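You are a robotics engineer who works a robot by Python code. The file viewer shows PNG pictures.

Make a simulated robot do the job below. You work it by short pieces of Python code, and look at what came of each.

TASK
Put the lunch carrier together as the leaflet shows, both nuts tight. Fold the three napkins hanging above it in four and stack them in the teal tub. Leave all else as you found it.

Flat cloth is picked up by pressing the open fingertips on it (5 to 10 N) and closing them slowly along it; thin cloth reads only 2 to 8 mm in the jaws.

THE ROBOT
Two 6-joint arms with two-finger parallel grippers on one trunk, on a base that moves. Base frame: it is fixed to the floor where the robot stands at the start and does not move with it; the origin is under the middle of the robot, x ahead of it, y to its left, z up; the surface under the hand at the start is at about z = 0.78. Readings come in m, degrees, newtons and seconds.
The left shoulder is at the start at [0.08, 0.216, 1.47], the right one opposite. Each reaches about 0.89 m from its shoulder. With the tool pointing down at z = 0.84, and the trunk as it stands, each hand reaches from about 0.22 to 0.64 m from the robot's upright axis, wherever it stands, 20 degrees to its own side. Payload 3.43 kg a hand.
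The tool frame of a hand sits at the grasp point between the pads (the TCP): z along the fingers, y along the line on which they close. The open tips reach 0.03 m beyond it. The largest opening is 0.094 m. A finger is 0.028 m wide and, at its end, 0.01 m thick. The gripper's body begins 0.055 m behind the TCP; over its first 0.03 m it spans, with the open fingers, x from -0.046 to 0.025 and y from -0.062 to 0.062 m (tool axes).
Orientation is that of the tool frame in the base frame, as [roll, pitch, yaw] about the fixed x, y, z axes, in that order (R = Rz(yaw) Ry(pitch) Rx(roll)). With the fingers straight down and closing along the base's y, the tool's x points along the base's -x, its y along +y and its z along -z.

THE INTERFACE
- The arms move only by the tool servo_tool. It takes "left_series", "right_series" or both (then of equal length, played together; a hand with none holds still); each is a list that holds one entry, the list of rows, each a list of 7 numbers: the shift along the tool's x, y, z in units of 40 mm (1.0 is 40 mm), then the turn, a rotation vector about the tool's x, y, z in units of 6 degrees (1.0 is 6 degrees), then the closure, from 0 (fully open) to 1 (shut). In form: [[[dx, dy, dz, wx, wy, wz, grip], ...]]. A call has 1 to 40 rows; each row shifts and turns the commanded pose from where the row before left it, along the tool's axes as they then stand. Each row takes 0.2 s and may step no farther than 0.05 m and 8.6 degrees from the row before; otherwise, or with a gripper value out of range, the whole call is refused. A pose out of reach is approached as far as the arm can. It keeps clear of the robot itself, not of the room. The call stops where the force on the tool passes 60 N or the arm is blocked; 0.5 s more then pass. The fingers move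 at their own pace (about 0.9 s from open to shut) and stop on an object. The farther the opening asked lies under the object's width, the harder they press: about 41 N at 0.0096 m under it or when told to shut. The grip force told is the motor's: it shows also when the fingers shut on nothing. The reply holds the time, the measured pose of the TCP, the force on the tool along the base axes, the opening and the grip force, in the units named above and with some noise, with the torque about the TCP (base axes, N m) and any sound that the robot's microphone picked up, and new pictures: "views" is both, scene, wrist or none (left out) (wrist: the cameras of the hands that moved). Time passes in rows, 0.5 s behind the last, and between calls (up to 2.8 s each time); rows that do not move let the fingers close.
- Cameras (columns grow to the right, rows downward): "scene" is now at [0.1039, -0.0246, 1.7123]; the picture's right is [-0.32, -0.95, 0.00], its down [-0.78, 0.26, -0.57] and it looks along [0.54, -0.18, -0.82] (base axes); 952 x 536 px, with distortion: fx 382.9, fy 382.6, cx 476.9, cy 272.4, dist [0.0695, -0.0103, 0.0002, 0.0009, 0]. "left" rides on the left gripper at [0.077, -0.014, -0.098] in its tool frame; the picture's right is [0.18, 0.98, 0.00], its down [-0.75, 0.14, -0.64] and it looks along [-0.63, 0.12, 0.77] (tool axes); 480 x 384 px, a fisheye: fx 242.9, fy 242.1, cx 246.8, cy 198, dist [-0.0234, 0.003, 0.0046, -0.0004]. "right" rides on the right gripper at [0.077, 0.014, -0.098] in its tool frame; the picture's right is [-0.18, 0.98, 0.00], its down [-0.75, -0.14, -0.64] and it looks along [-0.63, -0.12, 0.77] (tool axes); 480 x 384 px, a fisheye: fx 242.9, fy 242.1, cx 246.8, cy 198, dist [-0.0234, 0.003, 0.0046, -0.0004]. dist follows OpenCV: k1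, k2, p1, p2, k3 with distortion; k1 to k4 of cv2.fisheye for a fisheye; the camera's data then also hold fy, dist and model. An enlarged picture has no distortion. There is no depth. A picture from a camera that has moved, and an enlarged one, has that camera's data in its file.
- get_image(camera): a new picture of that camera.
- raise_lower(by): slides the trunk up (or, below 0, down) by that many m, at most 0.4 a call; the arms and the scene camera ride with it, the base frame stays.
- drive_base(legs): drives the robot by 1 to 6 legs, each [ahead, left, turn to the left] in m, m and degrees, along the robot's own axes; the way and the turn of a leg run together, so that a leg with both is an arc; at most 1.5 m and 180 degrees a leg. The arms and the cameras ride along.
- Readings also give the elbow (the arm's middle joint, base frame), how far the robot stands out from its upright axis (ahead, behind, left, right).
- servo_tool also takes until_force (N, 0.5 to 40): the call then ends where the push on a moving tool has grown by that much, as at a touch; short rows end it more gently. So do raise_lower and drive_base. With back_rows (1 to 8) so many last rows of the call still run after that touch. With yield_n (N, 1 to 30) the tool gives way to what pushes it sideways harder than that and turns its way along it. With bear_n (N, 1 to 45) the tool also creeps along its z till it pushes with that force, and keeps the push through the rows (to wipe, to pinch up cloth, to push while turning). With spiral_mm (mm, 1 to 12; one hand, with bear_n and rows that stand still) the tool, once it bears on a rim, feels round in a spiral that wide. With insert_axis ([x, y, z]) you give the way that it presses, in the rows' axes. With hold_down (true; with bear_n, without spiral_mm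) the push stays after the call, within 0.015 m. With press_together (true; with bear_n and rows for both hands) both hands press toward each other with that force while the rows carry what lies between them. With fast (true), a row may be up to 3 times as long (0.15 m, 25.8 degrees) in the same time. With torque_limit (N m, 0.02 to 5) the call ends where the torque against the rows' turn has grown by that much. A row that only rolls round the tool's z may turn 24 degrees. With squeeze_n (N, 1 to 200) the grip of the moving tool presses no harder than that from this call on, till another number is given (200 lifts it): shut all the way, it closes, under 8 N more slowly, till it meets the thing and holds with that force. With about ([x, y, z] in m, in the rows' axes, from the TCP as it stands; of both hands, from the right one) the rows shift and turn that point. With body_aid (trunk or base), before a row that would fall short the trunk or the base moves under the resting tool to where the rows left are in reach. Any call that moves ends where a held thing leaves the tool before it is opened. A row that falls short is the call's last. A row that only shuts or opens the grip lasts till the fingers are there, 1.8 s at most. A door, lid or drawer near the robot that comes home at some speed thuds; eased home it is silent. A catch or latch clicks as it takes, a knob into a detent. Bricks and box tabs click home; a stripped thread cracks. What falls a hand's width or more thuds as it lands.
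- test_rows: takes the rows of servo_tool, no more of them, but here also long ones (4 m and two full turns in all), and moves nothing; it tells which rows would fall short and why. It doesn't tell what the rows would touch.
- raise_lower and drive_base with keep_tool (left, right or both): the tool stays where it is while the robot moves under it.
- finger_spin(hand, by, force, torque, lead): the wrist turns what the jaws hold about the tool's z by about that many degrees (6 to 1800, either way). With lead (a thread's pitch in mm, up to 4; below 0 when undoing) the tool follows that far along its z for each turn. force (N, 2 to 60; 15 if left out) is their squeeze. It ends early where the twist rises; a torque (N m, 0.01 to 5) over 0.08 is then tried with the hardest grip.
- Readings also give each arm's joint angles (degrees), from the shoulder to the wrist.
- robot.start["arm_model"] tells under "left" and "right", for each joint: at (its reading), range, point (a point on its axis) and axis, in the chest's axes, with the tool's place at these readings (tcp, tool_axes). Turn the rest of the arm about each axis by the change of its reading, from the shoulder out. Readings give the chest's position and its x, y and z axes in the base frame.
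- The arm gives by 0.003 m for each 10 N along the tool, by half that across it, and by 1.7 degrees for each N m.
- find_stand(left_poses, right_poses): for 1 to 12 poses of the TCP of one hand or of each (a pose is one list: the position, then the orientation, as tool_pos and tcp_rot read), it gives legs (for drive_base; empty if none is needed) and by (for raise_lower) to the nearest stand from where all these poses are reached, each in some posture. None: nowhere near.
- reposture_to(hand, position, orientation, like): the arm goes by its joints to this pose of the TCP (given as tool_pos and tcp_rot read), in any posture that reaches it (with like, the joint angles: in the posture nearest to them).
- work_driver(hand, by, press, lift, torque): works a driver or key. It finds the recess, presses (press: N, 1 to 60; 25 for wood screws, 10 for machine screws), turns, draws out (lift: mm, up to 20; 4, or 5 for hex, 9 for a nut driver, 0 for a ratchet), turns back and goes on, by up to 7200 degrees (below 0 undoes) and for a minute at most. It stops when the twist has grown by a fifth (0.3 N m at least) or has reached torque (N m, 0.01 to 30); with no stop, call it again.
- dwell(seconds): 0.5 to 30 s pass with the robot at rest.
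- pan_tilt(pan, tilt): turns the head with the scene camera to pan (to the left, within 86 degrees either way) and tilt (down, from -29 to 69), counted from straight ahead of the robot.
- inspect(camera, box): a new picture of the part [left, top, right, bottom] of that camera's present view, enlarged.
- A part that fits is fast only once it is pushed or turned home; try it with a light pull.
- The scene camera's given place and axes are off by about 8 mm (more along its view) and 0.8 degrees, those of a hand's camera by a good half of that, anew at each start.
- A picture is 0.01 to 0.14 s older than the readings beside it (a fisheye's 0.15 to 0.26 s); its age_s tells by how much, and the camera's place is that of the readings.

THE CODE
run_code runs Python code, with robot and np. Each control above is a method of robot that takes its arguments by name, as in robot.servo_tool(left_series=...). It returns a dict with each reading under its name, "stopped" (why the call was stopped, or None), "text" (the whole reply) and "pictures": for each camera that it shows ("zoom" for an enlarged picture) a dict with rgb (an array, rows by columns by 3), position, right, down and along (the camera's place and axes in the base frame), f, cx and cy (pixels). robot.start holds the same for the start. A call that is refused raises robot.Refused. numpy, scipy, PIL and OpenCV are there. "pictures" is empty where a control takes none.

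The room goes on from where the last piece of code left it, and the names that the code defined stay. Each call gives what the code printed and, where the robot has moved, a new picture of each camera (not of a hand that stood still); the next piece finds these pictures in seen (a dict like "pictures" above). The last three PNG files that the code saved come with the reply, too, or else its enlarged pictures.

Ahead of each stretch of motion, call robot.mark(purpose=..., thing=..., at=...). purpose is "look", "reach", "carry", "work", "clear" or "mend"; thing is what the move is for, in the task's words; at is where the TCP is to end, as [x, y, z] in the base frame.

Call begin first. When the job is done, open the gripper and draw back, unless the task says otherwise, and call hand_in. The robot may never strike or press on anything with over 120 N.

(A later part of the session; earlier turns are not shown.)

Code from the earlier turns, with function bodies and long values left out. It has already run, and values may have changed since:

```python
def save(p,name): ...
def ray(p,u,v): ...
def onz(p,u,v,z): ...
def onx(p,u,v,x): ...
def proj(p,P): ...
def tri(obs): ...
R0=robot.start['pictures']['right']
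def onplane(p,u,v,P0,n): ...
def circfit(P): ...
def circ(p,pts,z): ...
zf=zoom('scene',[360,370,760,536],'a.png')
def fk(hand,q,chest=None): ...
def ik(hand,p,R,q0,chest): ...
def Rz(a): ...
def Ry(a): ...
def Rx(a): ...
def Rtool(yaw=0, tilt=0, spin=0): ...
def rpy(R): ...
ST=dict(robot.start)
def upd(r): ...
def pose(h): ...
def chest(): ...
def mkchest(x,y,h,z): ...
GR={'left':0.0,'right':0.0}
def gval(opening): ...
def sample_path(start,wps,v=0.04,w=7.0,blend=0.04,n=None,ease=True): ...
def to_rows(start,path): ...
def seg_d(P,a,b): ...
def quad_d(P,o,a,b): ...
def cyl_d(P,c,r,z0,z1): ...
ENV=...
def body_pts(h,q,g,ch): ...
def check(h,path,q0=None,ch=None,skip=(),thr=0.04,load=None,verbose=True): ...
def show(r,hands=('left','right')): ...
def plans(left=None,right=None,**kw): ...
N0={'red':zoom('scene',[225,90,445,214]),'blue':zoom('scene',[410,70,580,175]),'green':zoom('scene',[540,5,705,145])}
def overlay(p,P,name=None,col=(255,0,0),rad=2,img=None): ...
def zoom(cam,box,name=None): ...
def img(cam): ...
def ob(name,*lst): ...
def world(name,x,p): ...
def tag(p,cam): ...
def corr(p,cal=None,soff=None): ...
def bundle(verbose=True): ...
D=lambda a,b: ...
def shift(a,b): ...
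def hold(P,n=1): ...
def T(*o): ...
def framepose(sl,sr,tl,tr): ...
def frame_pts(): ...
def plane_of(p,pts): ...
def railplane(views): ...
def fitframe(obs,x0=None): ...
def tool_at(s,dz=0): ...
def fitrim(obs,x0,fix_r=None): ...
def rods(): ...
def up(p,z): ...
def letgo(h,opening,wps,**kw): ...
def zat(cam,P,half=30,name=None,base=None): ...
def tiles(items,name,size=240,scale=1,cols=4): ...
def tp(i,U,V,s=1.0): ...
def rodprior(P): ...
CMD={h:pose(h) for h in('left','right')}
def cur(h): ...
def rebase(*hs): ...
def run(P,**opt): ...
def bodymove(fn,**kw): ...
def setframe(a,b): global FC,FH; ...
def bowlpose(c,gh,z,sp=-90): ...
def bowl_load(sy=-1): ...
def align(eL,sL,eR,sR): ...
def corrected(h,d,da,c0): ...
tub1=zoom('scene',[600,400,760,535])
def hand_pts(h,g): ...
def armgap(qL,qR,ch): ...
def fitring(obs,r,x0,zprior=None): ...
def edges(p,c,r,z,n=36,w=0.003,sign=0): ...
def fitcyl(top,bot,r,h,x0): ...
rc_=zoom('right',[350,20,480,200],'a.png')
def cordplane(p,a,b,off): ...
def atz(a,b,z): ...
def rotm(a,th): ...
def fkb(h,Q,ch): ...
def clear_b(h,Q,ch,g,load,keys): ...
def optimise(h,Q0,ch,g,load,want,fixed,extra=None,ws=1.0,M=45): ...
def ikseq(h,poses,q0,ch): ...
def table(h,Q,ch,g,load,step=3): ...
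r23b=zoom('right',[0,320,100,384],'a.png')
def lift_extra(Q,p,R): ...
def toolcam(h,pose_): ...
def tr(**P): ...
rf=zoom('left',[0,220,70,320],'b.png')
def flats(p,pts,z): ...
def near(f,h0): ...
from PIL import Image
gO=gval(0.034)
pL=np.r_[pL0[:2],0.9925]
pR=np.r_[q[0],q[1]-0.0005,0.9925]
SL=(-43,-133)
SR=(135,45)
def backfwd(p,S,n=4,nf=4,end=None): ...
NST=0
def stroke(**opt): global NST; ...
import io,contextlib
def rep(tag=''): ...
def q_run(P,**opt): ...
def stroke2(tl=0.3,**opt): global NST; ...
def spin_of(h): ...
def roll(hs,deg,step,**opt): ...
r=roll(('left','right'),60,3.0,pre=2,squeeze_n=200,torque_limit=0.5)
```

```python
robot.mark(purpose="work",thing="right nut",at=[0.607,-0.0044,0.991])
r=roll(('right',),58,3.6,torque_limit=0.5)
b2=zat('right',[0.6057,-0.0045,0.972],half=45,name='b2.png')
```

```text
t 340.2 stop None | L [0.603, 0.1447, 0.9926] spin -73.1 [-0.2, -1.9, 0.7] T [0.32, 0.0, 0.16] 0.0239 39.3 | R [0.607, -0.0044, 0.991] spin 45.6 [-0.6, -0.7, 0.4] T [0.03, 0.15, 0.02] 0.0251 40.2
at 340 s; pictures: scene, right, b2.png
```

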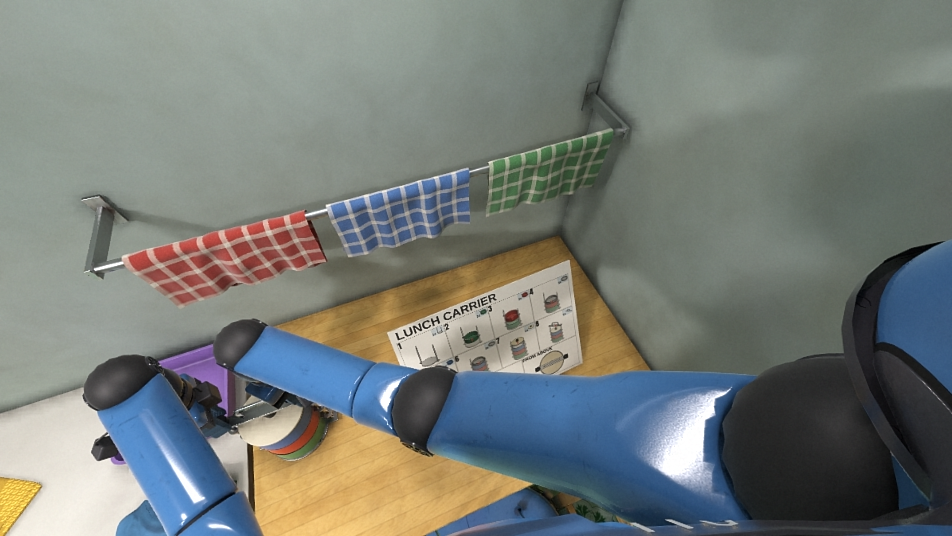

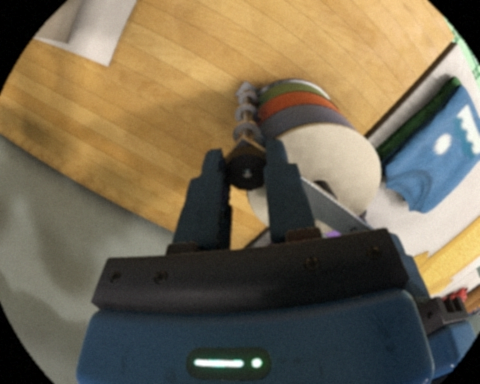

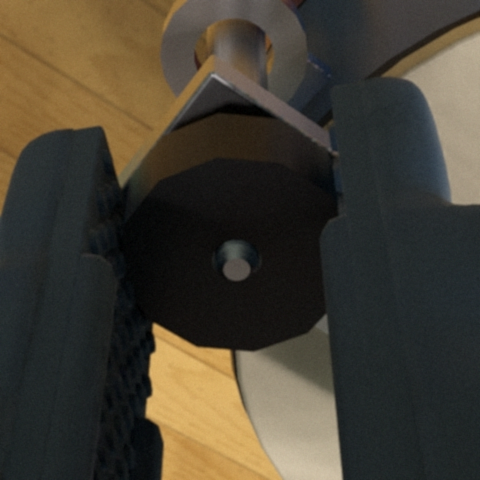

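```python
def regrip(h,deg=90):
    n=int(np.ceil(deg/23.0))
    rows=[[0,0,0,0,0,0,gO]]+[[0,0,0,0,0,-deg/n/6,gO]]*n+[[0,0,0,0,0,0,1.0]]
    r=robot.servo_tool(**{h+'_series':[rows]}); upd(r); GR[h]=1.0
for i in range(3):
    regrip('right')
    r=roll(('right',),90,6.0,torque_limit=0.5)
    if ST['stopped']: break
b2=zat('right',[0.6057,-0.0045,0.972],half=45,name='b2.png')
```

```text
t 346.2 stop None | L [0.603, 0.1447, 0.9926] spin -73.1 [0.0, -1.9, 1.0] T [0.35, 0.2, 0.21] 0.0239 39.4 | R [0.6069, -0.0045, 0.9913] spin 45.5 [0.3, -1.8, 0.6] T [0.27, 0.05, 0.02] 0.0249 41.3
 t 350.9 stop stopped in row 8 (right hand): the torque grew by the amount asked; the commanded pose is now the measured one | L [0.6031, 0.1446, 0.9926] spin -73.1 [-0.8, -2.7, 0.6] T [0.46, -0.31, 0.09] 0.0239 39.3 | R [0.6069, -0.0044, 0.9914] spin 94.4 [1.1, -1.3, 0.0] T [0.22, 0.61, -0.35] 0.0239 40.5
at 351 s; pictures: scene, right, b2.png
```

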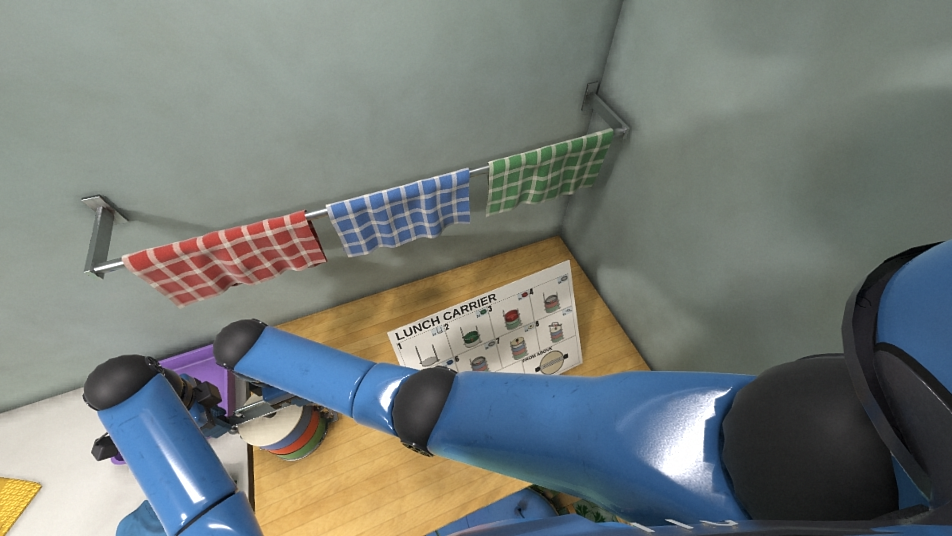

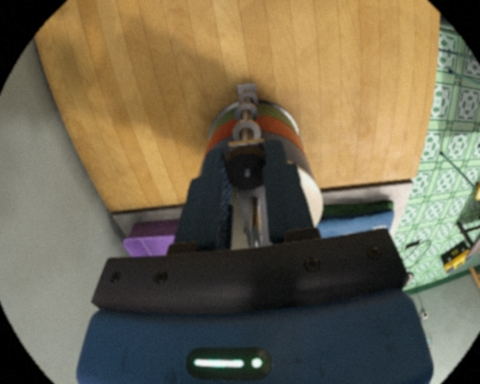

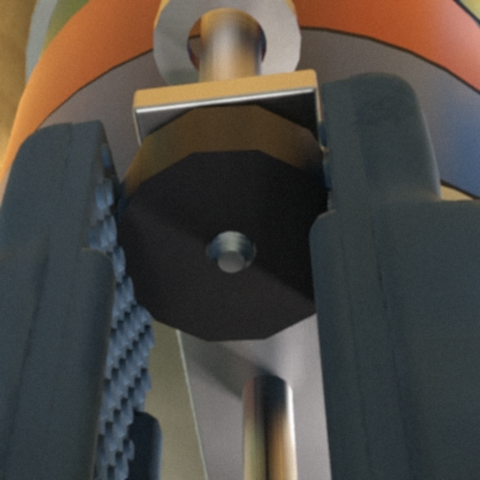

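```python
robot.mark(purpose="work",thing="both nuts",at=[0.607,-0.0044,0.991])
def roll2(d):
    n=6
    kw={h+'_series':[[[0,0,0,0,0,d[h]/n/6,1.0]]*n+[[0,0,0,0,0,0,1.0]]*2] for h in d}
    r=robot.servo_tool(**kw); upd(r); rep()
    for l in r['text'].split('\n'):
        if 'sound' in l or 'hear' in l or 'click' in l or 'crack' in l: print(l)
roll2({'left':7,'right':9})
b1=zat('left',[0.6026,0.1443,0.972],half=45,name='b1.png')
b2=zat('right',[0.6057,-0.0045,0.972],half=45,name='b2.png')
```

```text
t 352.7 stop None | L [0.6037, 0.1449, 0.9926] spin -79.2 [3.6, -3.0, 1.7] T [0.12, 0.11, 0.56] 0.0241 39.4 | R [0.6062, -0.0044, 0.9913] spin 87.0 [-2.9, -1.3, 0.6] T [0.22, 0.21, 0.35] 0.0239 41.1
at 353 s; pictures: scene, right, left, b1.png, b2.png
```

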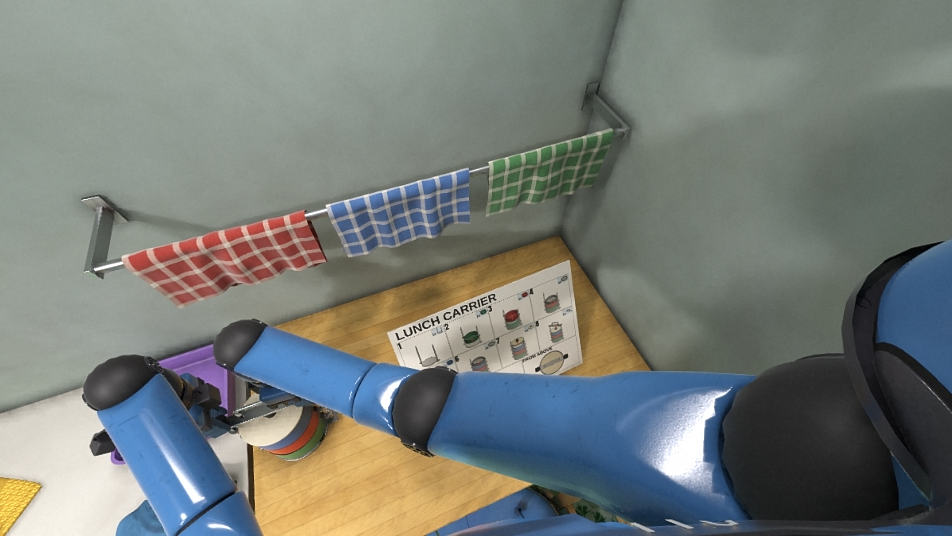

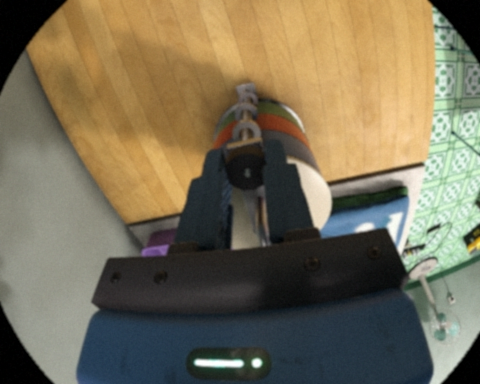

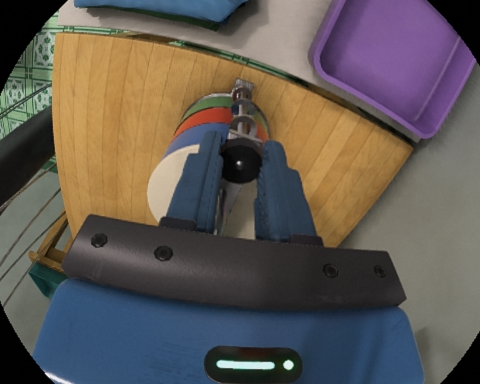

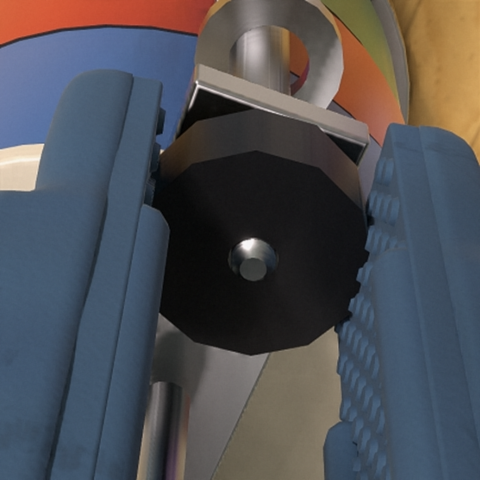

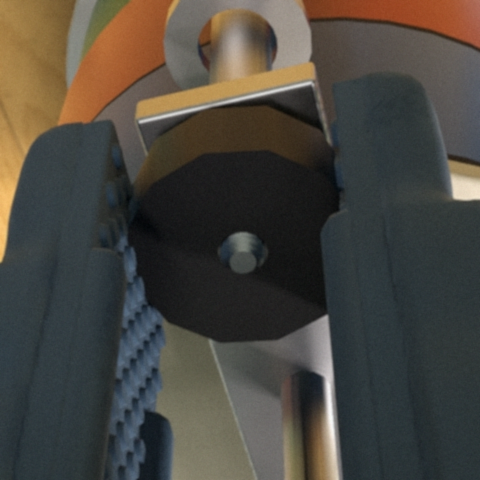

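```python
roll2({'left':10,'right':10})
b1=zat('left',[0.6026,0.1443,0.972],half=45,name='b1.png')
b2=zat('right',[0.6057,-0.0045,0.972],half=45,name='b2.png')
```

```text
t 354.4 stop None | L [0.6041, 0.1449, 0.9926] spin -89.0 [2.9, -2.4, 1.0] T [0.43, 0.03, 0.74] 0.0241 39.6 | R [0.6058, -0.0045, 0.9913] spin 77.3 [-4.6, -2.9, 0.7] T [0.03, -0.24, 0.23] 0.0241 40.8
at 354 s; pictures: scene, right, left, b1.png, b2.png
```

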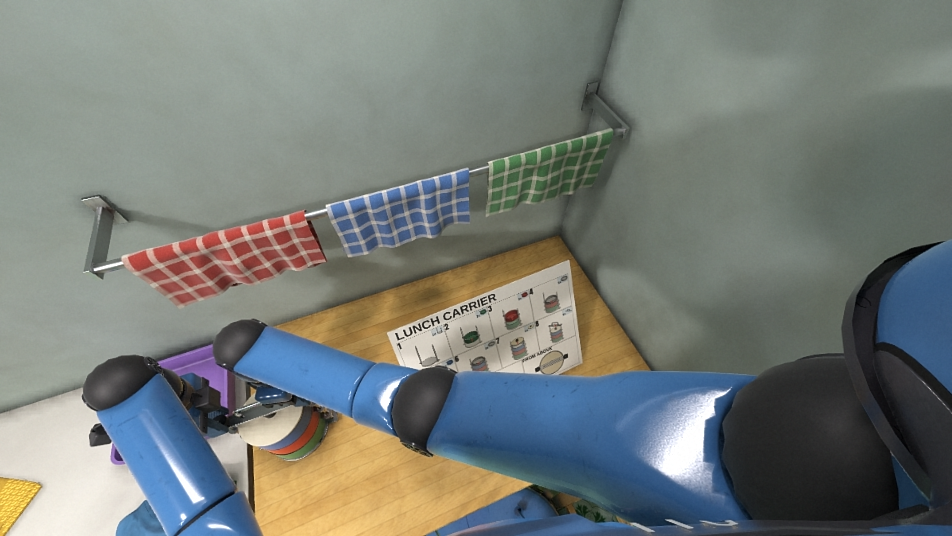

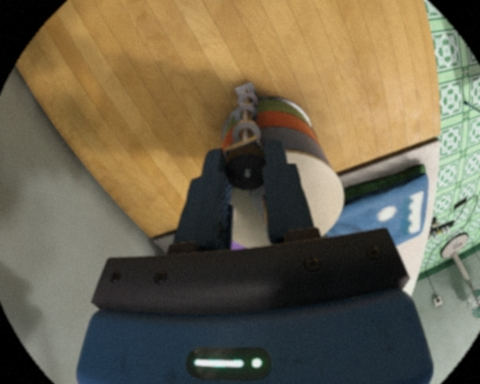

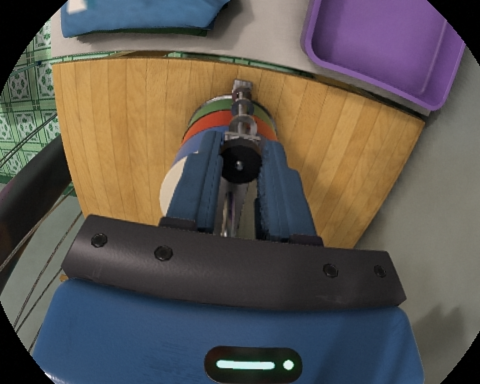

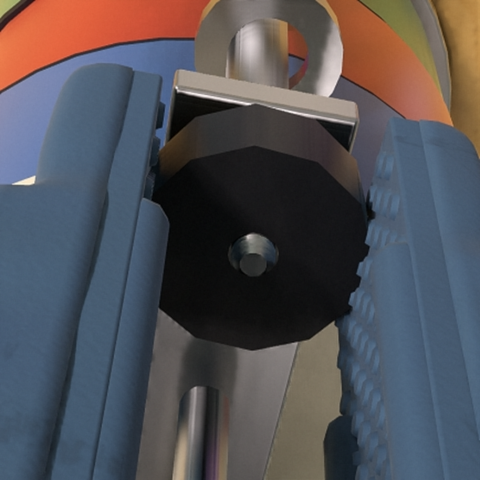

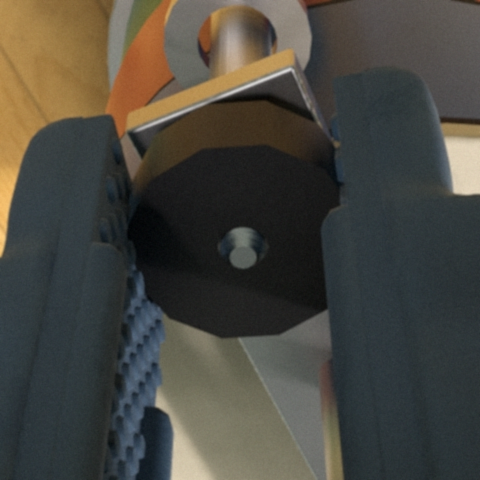

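```python
roll2({'left':14,'right':31})
TT=[]
for i in range(3):
    r=robot.dwell(seconds=0.5); upd(r); TT.append([r['left_torque'][2],r['right_torque'][2],r['left_wrist_force'][0],r['right_wrist_force'][0]])
print(np.array(TT))
b1=zat('left',[0.6026,0.1443,0.972],half=45,name='b1.png')
b2=zat('right',[0.6057,-0.0045,0.972],half=45,name='b2.png')
```

```text
t 356.1 stop None | L [0.6055, 0.1448, 0.9926] spin -103.0 [6.4, -2.1, 1.0] T [0.3, 0.03, 0.8] 0.0244 40.3 | R [0.6059, -0.0034, 0.9912] spin 46.4 [-4.3, 0.6, 1.2] T [-0.04, 0.34, 0.56] 0.0253 40.6
[[ 0.63  0.35  5.3  -4.8 ]
 [ 0.52  0.37  5.9  -5.  ]
 [ 0.44  0.26  4.6  -4.4 ]]
at 358 s; pictures: scene, right, left, b1.png, b2.png
```

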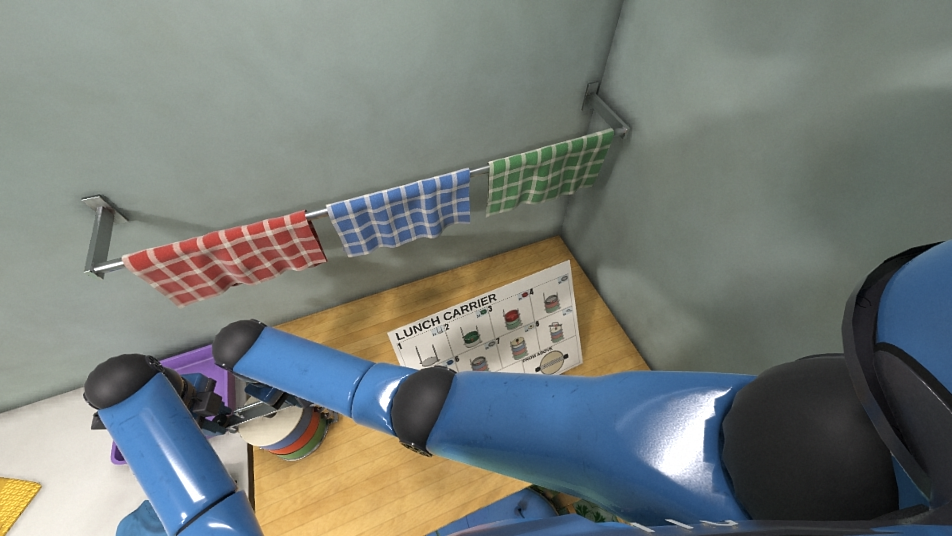

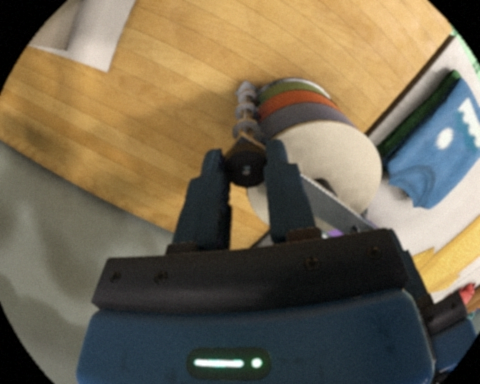

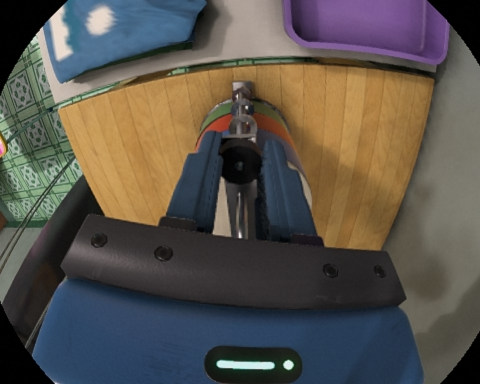

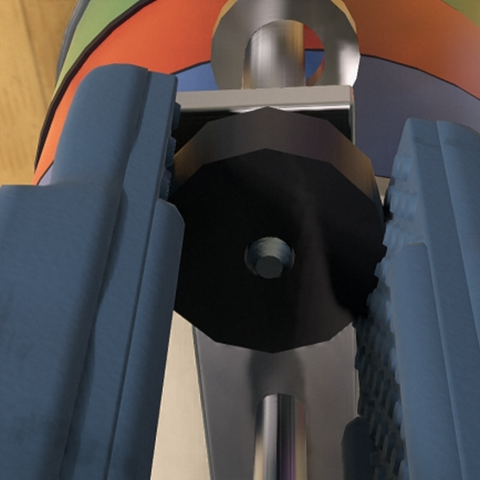

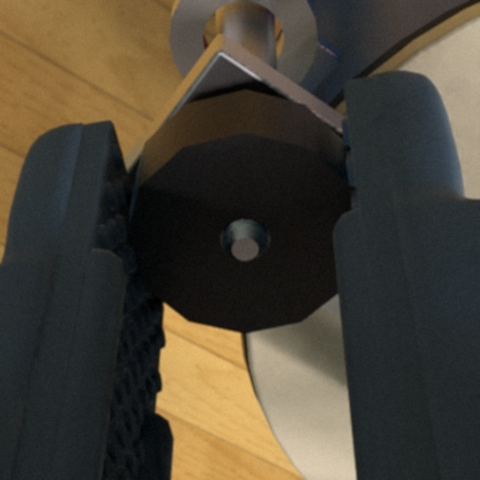

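```python
regrip('right',45)
roll2({'left':8,'right':20})
b1=zat('left',[0.605,0.1443,0.972],half=45,name='b1.png')
b2=zat('right',[0.6057,-0.0045,0.972],half=45,name='b2.png')
```

```text
t 361.7 stop None | L [0.6056, 0.1452, 0.9927] spin -110.9 [6.4, -1.0, 0.6] T [0.15, 0.02, 0.65] 0.0251 41.2 | R [0.6053, -0.0046, 0.9909] spin 70.7 [-6.2, 0.1, -0.6] T [0.02, 0.36, 0.29] 0.0253 40.9
at 362 s; pictures: scene, right, left, b1.png, b2.png
```

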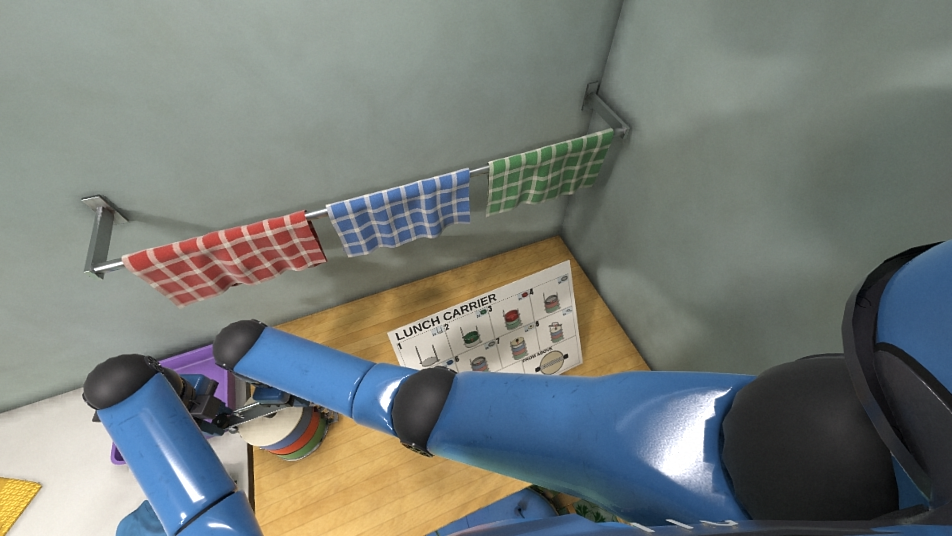

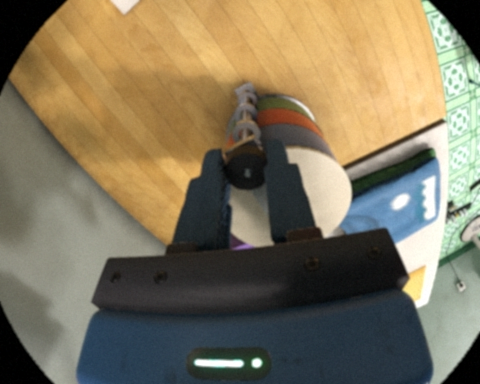

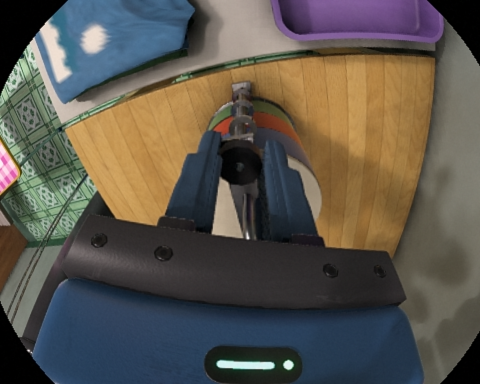

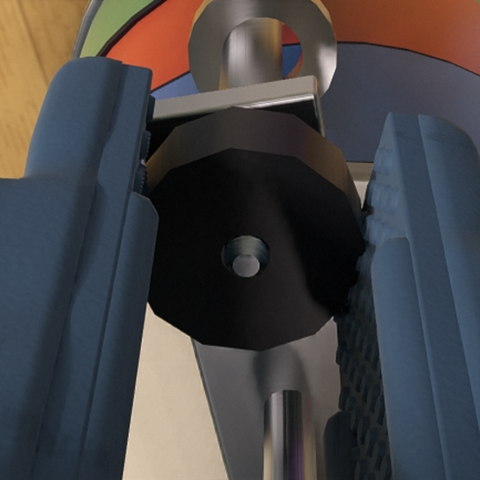

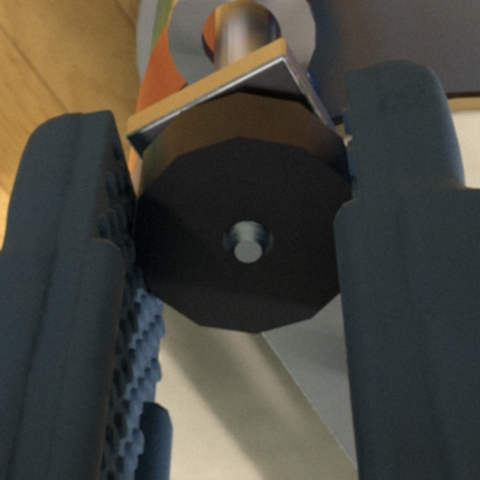

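```python
n1=zoom('scene',[70,185,340,337],'n1.png')
n2=zoom('scene',[310,140,500,270],'n2.png')
n3=zoom('scene',[470,75,660,225],'n3.png')
for n in (n1,n2,n3): print(n['rgb'].shape,n['position'],n['f'])
print(ENV.keys() if isinstance(ENV,dict) else type(ENV))
for k in ('r23b','N0','N1','tub1','rc_'):
    v=globals().get(k); print(k,type(v), (v['position'],v['rgb'].shape) if isinstance(v,dict) and 'rgb' in v else None)
```

```text
(537, 952, 3) [ 0.2566 -0.2558  1.747 ] 1365.8
(537, 952, 3) [ 0.2566 -0.2558  1.747 ] 1592.0
(537, 952, 3) [ 0.2566 -0.2558  1.747 ] 1392.1
dict_keys(['table', 'leaflet', 'rail', 'napkins', 'wall', 'wallR', 'tub', 'prop', 'rods', 'purple', 'stack', 'lidknob', 'bar'])
r23b <class 'dict'> (array([ 0.6807, -0.5549,  1.1416]), (480, 480, 3))
N0 <class 'dict'> None
N1 <class 'numpy.ndarray'> None
tub1 <class 'dict'> (array([ 0.2529, -0.2556,  1.7326]), (537, 952, 3))
rc_ <class 'dict'> (array([ 0.3965, -0.5215,  1.1201]), (480, 480, 3))
at 362 s; pictures: n1.png, n2.png, n3.png
```

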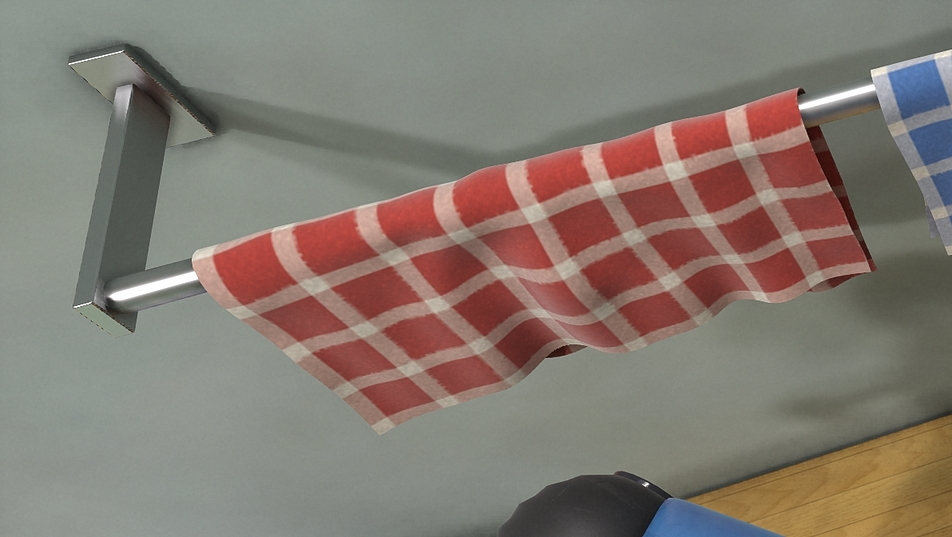

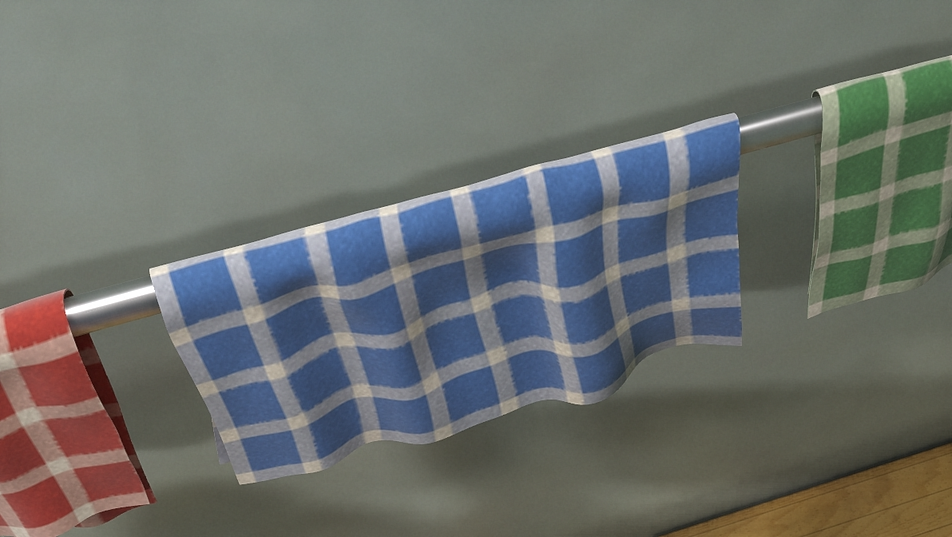

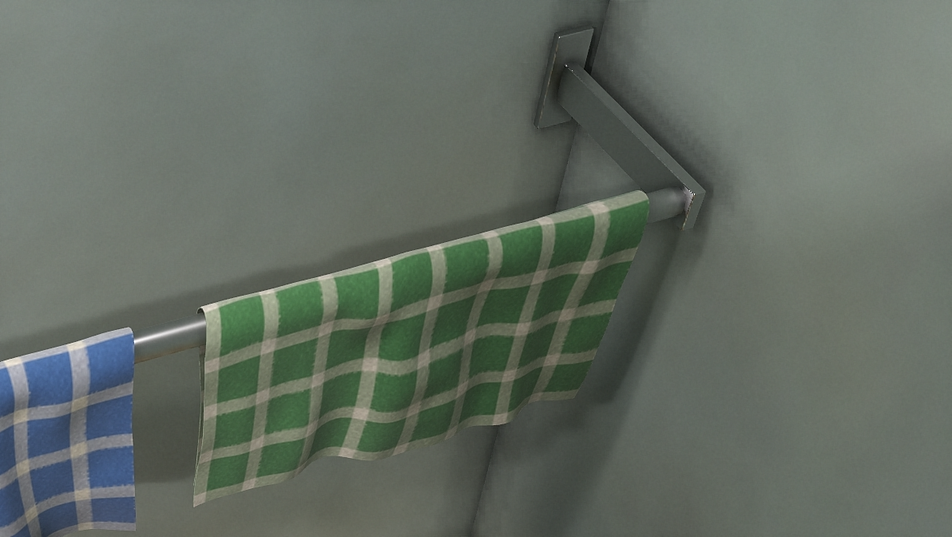

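```python
Image.fromarray(tub1['rgb']).save('t1.png'); Image.fromarray(rc_['rgb']).resize((960,960)).save('t2.png'); Image.fromarray(r23b['rgb']).resize((960,960)).save('t3.png')
print(N0.keys()); print(ENV)
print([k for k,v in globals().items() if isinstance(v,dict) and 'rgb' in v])
```

```text
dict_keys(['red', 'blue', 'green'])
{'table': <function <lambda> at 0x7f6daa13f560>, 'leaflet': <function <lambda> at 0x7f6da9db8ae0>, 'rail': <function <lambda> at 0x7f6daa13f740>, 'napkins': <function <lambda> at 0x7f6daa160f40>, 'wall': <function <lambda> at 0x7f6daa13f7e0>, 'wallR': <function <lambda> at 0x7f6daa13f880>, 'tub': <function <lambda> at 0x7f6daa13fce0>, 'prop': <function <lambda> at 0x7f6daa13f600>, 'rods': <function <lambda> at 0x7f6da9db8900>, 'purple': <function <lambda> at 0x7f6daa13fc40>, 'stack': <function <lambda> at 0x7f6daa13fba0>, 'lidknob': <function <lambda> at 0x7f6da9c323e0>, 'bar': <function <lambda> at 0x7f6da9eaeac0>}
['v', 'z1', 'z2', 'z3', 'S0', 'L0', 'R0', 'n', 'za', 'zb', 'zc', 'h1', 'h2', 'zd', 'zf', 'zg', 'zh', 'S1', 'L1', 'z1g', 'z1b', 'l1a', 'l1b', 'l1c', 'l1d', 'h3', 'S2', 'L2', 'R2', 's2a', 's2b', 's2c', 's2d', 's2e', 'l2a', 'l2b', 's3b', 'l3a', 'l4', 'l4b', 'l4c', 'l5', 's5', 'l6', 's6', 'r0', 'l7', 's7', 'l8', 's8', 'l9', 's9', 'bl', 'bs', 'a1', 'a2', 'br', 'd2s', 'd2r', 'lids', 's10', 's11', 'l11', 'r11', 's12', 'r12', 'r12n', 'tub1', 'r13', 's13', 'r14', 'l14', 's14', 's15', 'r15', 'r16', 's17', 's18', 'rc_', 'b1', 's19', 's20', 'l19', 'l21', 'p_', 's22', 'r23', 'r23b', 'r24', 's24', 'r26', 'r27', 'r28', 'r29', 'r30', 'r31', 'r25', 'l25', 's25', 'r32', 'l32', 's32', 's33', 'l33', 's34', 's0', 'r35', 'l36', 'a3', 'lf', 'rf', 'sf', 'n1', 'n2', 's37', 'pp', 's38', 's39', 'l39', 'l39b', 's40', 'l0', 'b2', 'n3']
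at 362 s; pictures: t1.png, t2.png, t3.png
```

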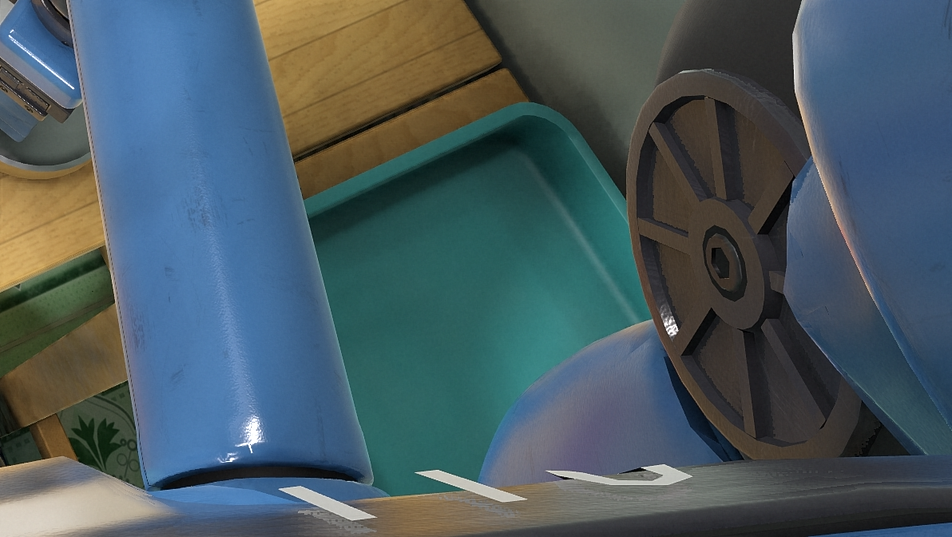

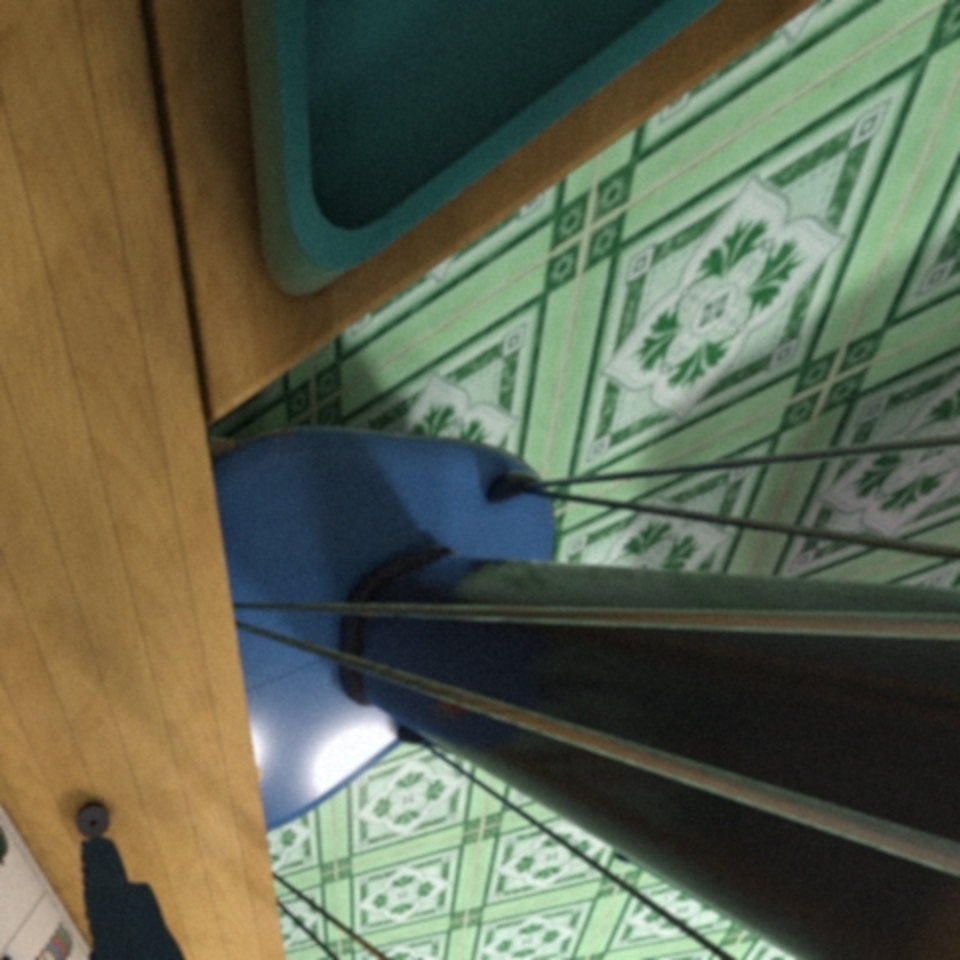

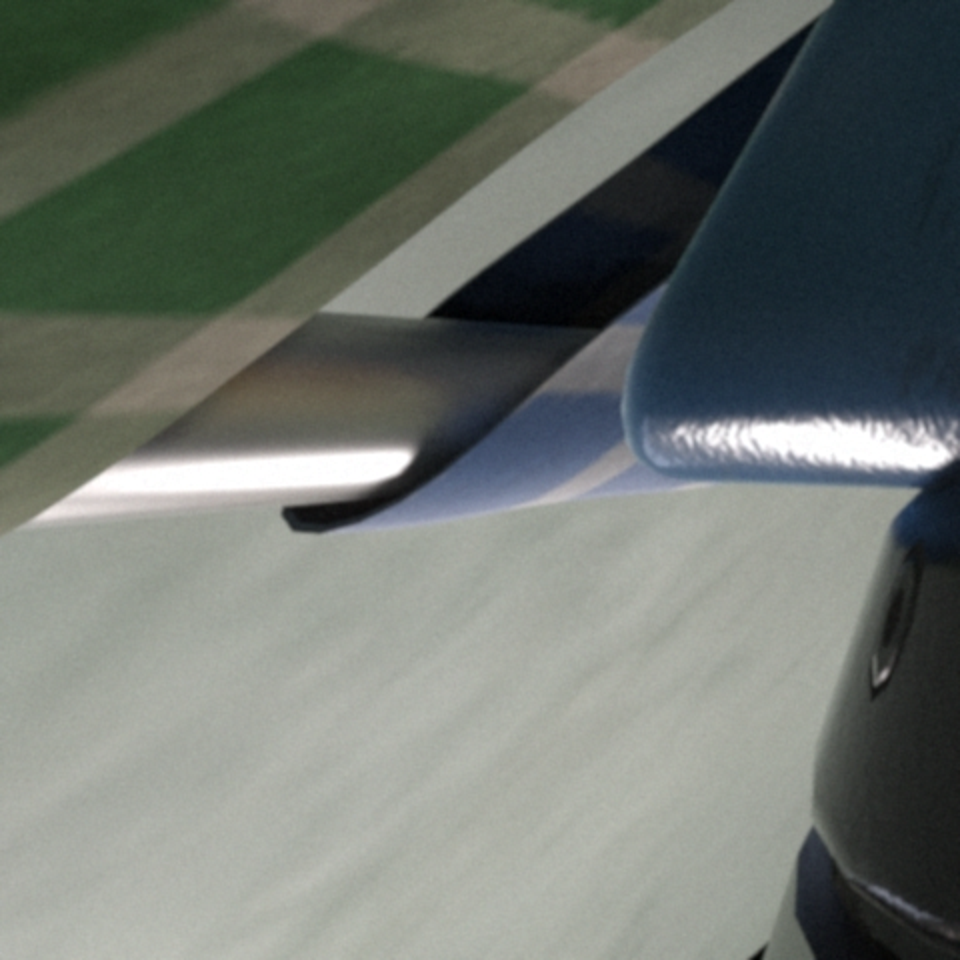

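```python
from scipy.optimize import least_squares
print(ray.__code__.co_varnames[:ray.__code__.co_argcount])
RO=[]
def addobs(p,pts,sc=1.0,w=1.0):
    c=corr(p)
    for u,v in pts:
        d=ray(c,u/sc,v/sc)
        if isinstance(d,tuple): o,d=d
        else: o=np.array(c['position'])
        RO.append((np.array(o),np.array(d)/np.linalg.norm(d),w))
addobs(r23b,[(330,313),(440,318),(590,328),(40,529),(160,518),(280,508)],2.0)
addobs(n1,[(112,276),(190,257),(140,310),(205,294),(806,96),(870,83),(810,125),(878,110)])
addobs(n2,[(75,304),(150,285),(78,334),(155,315),(742,124),(815,102),(743,153),(818,133)])
addobs(n3,[(137,339),(202,320),(137,362),(204,343),(652,191),(675,186),(650,222),(683,213)])
def railres(x,obs):
    a=np.array([x[0],-0.3,x[1]]); u=np.array([x[2],1,0.]); u/=np.linalg.norm(u)
    out=[]
    for o,d,w in obs:
        n=np.cross(u,d); n/=np.linalg.norm(n)
        out.append(w*(abs((o-a)@n)-x[3]))
    return np.array(out)
best=None
for x0 in (0.77,0.78,0.79,0.80):
  for z0 in (1.23,1.24,1.25,1.26):
    s=least_squares(railres,[x0,z0,-0.02,0.008],args=(RO,))
    if best is None or s.cost<best.cost: best=s
print(best.x,np.round(best.fun*1000,1))
RAIL=best.x.copy()
def railpt(y): return np.array([RAIL[0]+RAIL[2]*(y+0.3),y,RAIL[1]])
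for y in (0.18,0.13,-0.12,-0.43,-0.71): print(railpt(y))
for k,p in N0.items(): print(k,p['position'],p['rgb'].shape)
```

```text
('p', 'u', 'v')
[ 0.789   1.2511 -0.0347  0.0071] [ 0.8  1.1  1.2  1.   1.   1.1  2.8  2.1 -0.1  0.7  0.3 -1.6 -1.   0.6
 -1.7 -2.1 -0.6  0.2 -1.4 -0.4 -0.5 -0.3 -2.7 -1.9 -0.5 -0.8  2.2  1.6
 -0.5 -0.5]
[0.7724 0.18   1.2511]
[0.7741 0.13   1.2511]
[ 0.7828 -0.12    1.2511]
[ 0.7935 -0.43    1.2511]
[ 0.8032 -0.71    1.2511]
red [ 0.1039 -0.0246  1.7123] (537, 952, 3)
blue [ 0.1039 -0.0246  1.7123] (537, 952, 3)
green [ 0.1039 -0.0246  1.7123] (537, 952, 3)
at 362 s; pictures: none, as the robot has not moved
```

```python
print(chest())
q0={'left':np.array(ST['left_joint angles']),'right':np.array(ST['right_joint angles'])}
print(ik('left',np.array([0.6,0.1,1.0]),Rtool(0,0,-88),q0['left'],chest()))
print(Rtool(0,30,0), Rtool(0,30,-90))
# napkin ends on the rail
def on_rail(p,u,v):
    c=corr(p); d=ray(c,u,v)
    if isinstance(d,tuple): o,d=d
    else: o=np.array(c['position'])
    d=np.array(d)/np.linalg.norm(d); a=railpt(-0.3); uu=np.array([RAIL[2],1,0]); uu/=np.linalg.norm(uu)
    A=np.c_[d,-uu]; t=np.linalg.lstsq(A,a-o,rcond=None)[0]
    return a+uu*t[1]
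for nm,p,u,v in [('redL',n1,196,268),('redR',n1,799,108),('blueL',n2,156,290),('blueR',n2,739,135),('greenL',n3,206,328),('greenR',n3,648,205),('brR',n3,688,200),('brL',n1,105,296)]:
    print(nm,on_rail(p,u,v))
```

```text
(array([ 0.1529, -0.2312,  1.5045]), array([[ 1.    ,  0.0011,  0.0003],
       [-0.0011,  1.    ,  0.    ],
       [-0.0003,  0.    ,  1.    ]]))
(array([  17.5258,    5.3346,    0.    ,  101.7376,   -0.0039, -107.0584,
       -105.4633]), np.float64(5.4586154023974e-06), np.float64(2.4953604652307313e-06))
[[-0.866  0.     0.5  ]
 [ 0.     1.     0.   ]
 [-0.5    0.    -0.866]] [[-0.     0.866  0.5  ]
 [ 1.     0.     0.   ]
 [-0.     0.5   -0.866]]
redL [0.774  0.1331 1.2511]
redR [ 0.783  -0.1265  1.2511]
blueL [ 0.7843 -0.163   1.2511]
blueR [ 0.7932 -0.421   1.2511]
greenL [ 0.7946 -0.461   1.2511]
greenR [ 0.8038 -0.7266  1.2511]
brR [ 0.8047 -0.7519  1.2511]
brL [0.7727 0.1694 1.2511]
at 362 s; pictures: none, as the robot has not moved
```

```python
RH=2.0  # room heading
GY={'red':(0.109,-0.1025),'blue':(-0.187,-0.397),'green':(-0.485,-0.702)}
def mkchest(x,y,hd,z=1.5045): return (np.array([x,y,z]),Rz(hd))
print(Rz(10))
def ikq(h,p,R,ch,j7=None):
    q0=np.array([0,40,0,60,0,-90,0.]); 
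    if j7 is not None: q0[6]=j7
    q,e1,e2=ik(h,np.array(p),R,q0,ch); return q,e1,e2
def okq(h,q,e1,e2):
    return e1<0.001 and e2<0.01 and q[5]>-112 and q[3]>14 and (q[0]>-54) and abs(q[0])<104 and abs(q[6])<168
def mintilt(h,y,ch,spin):
    for t in (0,5,10,15,20,25,30,40):
        good=True
        for dz in (0.0,0.04):
            R=Rtool(RH,t,spin); tip=railpt(y)+[0,0,dz]+R[:,2]*0.006; p=tip-R[:,2]*0.03
            q,e1,e2=ikq(h,p,R,ch,-80 if h=='left' or spin>0 else 80)
            if not okq(h,q,e1,e2): good=False;break
        if good: return t,np.round(q).astype(int).tolist()
    return None
for st in [(0.05,-0.233,0),(0.08,-0.233,0),(0.11,-0.233,0),(0.15,-0.233,0),(0.08,-0.15,0),(0.11,-0.233,8),(0.11,-0.233,-8),(0.13,-0.233,-15),(0.15,-0.20,-20)]:
    ch=mkchest(*st); print(st)
    for k,(yl,yr) in GY.items():
        print('   ',k,mintilt('left',yl,ch,-90),mintilt('right',yr,ch,-90 if k=='green' else 90))
```

```text
[[ 0.9848 -0.1736  0.    ]
 [ 0.1736  0.9848  0.    ]
 [ 0.      0.      1.    ]]
(0.05, -0.233, 0)
    red (20, [12, 55, 0, 77, 4, -111, -98]) (20, [-31, 73, 0, 37, -10, -92, -63])
    blue (0, [-15, 78, 0, 29, 0, -107, -73]) (20, [-5, 55, 0, 75, -1, -110, -88])
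    green None (10, [22, 82, 0, 19, 4, -92, 67])
(0.08, -0.233, 0)
    red (30, [14, 45, 0, 95, 6, -110, -98]) (10, [-31, 77, 0, 29, -5, -98, -62])
    blue (25, [-18, 51, 0, 84, -9, -111, -75]) (30, [-5, 45, 0, 94, -2, -109, -88])
    green None (5, [22, 76, 0, 33, 2, -104, 66])
(0.11, -0.233, 0)
    red (40, [15, 35, 0, 109, 9, -105, -98]) (5, [-31, 74, 0, 37, -3, -107, -62])
    blue (30, [-20, 44, 0, 96, -12, -111, -75]) (40, [-6, 36, 0, 108, -3, -104, -88])
    green (30, [-44, 78, 0, 23, -21, -80, -44]) (20, [26, 57, 0, 72, 10, -111, 67])
(0.15, -0.233, 0)
    red (40, [17, 31, 0, 118, 10, -109, -98]) (25, [-37, 52, 0, 80, -15, -111, -63])
    blue (40, [-23, 34, 0, 111, -17, -108, -75]) (40, [-6, 31, 0, 117, -3, -109, -88])
    green (20, [-44, 77, 0, 28, -14, -91, -46]) (30, [29, 46, 0, 92, 16, -111, 68])
(0.08, -0.15, 0)
    red (30, [4, 43, 0, 98, 1, -111, -92]) (0, [-23, 77, 0, 30, 0, -107, -69])
    blue (0, [-22, 77, 0, 31, 0, -108, -66]) (30, [4, 45, 0, 94, 3, -109, -94])
    green None (15, [30, 76, 0, 31, 8, -94, 59])
(0.11, -0.233, 8)
    red (30, [5, 44, 0, 95, 6, -110, -97]) (25, [-27, 53, 0, 79, -14, -110, -64])
    blue (25, [-27, 51, 0, 83, -9, -110, -74]) (40, [4, 32, 0, 115, -2, -107, -89])
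    green None (25, [37, 51, 0, 84, 14, -112, 67])
(0.11, -0.233, -8)
    red (40, [26, 33, 0, 114, 11, -108, -99]) (10, [-39, 81, 0, 21, -5, -93, -61])
    blue (40, [-13, 35, 0, 110, -15, -107, -76]) (25, [-14, 48, 0, 88, -2, -112, -87])
    green (20, [-35, 76, 0, 30, -14, -91, -48]) (5, [13, 75, 0, 35, 2, -105, 67])
(0.13, -0.233, -15)
    red None (15, [-47, 76, 0, 32, -7, -95, -61])
    blue (40, [-6, 30, 0, 120, -16, -112, -78]) (25, [-21, 49, 0, 86, -2, -111, -87])
    green (5, [-26, 77, 0, 30, -3, -104, -48]) (5, [6, 77, 0, 30, 2, -102, 68])
(0.15, -0.2, -20)
    red None (10, [-49, 77, 0, 31, -5, -99, -64])
    blue None (25, [-23, 49, 0, 87, 0, -111, -89])
    green (0, [-23, 78, 0, 28, 0, -106, -45]) (10, [4, 74, 0, 35, 4, -101, 65])
at 362 s; pictures: none, as the robot has not moved
```

```python
import cv2
def teal(p):
    hsv=cv2.cvtColor(np.ascontiguousarray(p['rgb']).astype(np.uint8),cv2.COLOR_RGB2HSV)
    return ((hsv[...,0]>80)&(hsv[...,0]<94)&(hsv[...,1]>110)&(hsv[...,2]>30))
res=[]
def scan(name,v,depth=0):
    if isinstance(v,dict):
        if 'rgb' in v:
            res.append((int(teal(v).sum()),name,np.round(v['position'],3).tolist(),v['rgb'].shape[:2],round(float(v['f']))))
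        elif depth<2:
            for k,w in list(v.items()): scan(name+'.'+str(k),w,depth+1)
for k,v in list(globals().items()):
    if not k.startswith('__'): scan(k,v)
for r_ in sorted(res,reverse=True)[:25]: print(r_)
```

```text
(82482, 'tub1', [0.253, -0.256, 1.733], (537, 952), 1567)
(29372, 'zf', [0.104, -0.025, 1.712], (537, 952), 938)
(16155, 'rc_', [0.396, -0.522, 1.12], (480, 480), 222)
(7989, 'rf', [0.552, 0.106, 1.101], (480, 480), 236)
(6902, 'ST.pictures.right', [0.262, -0.297, 1.098], (384, 480), 243)
(6902, 'R0', [0.262, -0.297, 1.098], (384, 480), 243)
(5743, 'ST.pictures.scene', [0.104, -0.025, 1.712], (536, 952), 383)
(5743, 'S0', [0.104, -0.025, 1.712], (536, 952), 383)
(5732, 'S1', [0.104, -0.024, 1.712], (536, 952), 383)
(5653, 'bs', [0.256, -0.256, 1.747], (536, 952), 383)
(5521, 's13', [0.253, -0.256, 1.733], (537, 952), 2325)
(2234, 'S2', [0.253, -0.256, 1.612], (536, 952), 383)
(1798, 's0', [0.256, -0.256, 1.747], (536, 952), 383)
(1709, 'h2', [0.509, 0.27, 1.203], (480, 480), 278)
(1653, 'L2', [0.658, 0.039, 1.103], (384, 480), 243)
(1068, 'bl', [0.55, 0.106, 1.13], (384, 480), 243)
(1044, 'L1', [0.509, 0.27, 1.203], (384, 480), 243)
(1037, 'l2b', [0.658, 0.039, 1.103], (480, 480), 775)
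(94, 'zc', [0.104, -0.025, 1.712], (537, 952), 2284)
(50, 's2c', [0.253, -0.256, 1.612], (537, 952), 1803)
(42, 'l1c', [0.509, 0.27, 1.203], (480, 480), 201)
(33, 'h1', [0.104, -0.024, 1.712], (537, 952), 1394)
(30, 'ST.pictures.left', [0.381, -0.067, 1.097], (384, 480), 243)
(30, 'L0', [0.381, -0.067, 1.097], (384, 480), 243)
(29, 's6', [0.254, -0.256, 1.612], (537, 952), 2061)
at 362 s; pictures: none, as the robot has not moved
```

```python
Image.fromarray(zf['rgb']).save('t1.png'); Image.fromarray(R0['rgb']).resize((1440,1152),Image.BICUBIC).save('t2.png'); Image.fromarray(rf['rgb']).resize((960,960)).save('t3.png')
```

```text
at 362 s; pictures: t1.png, t2.png, t3.png
```

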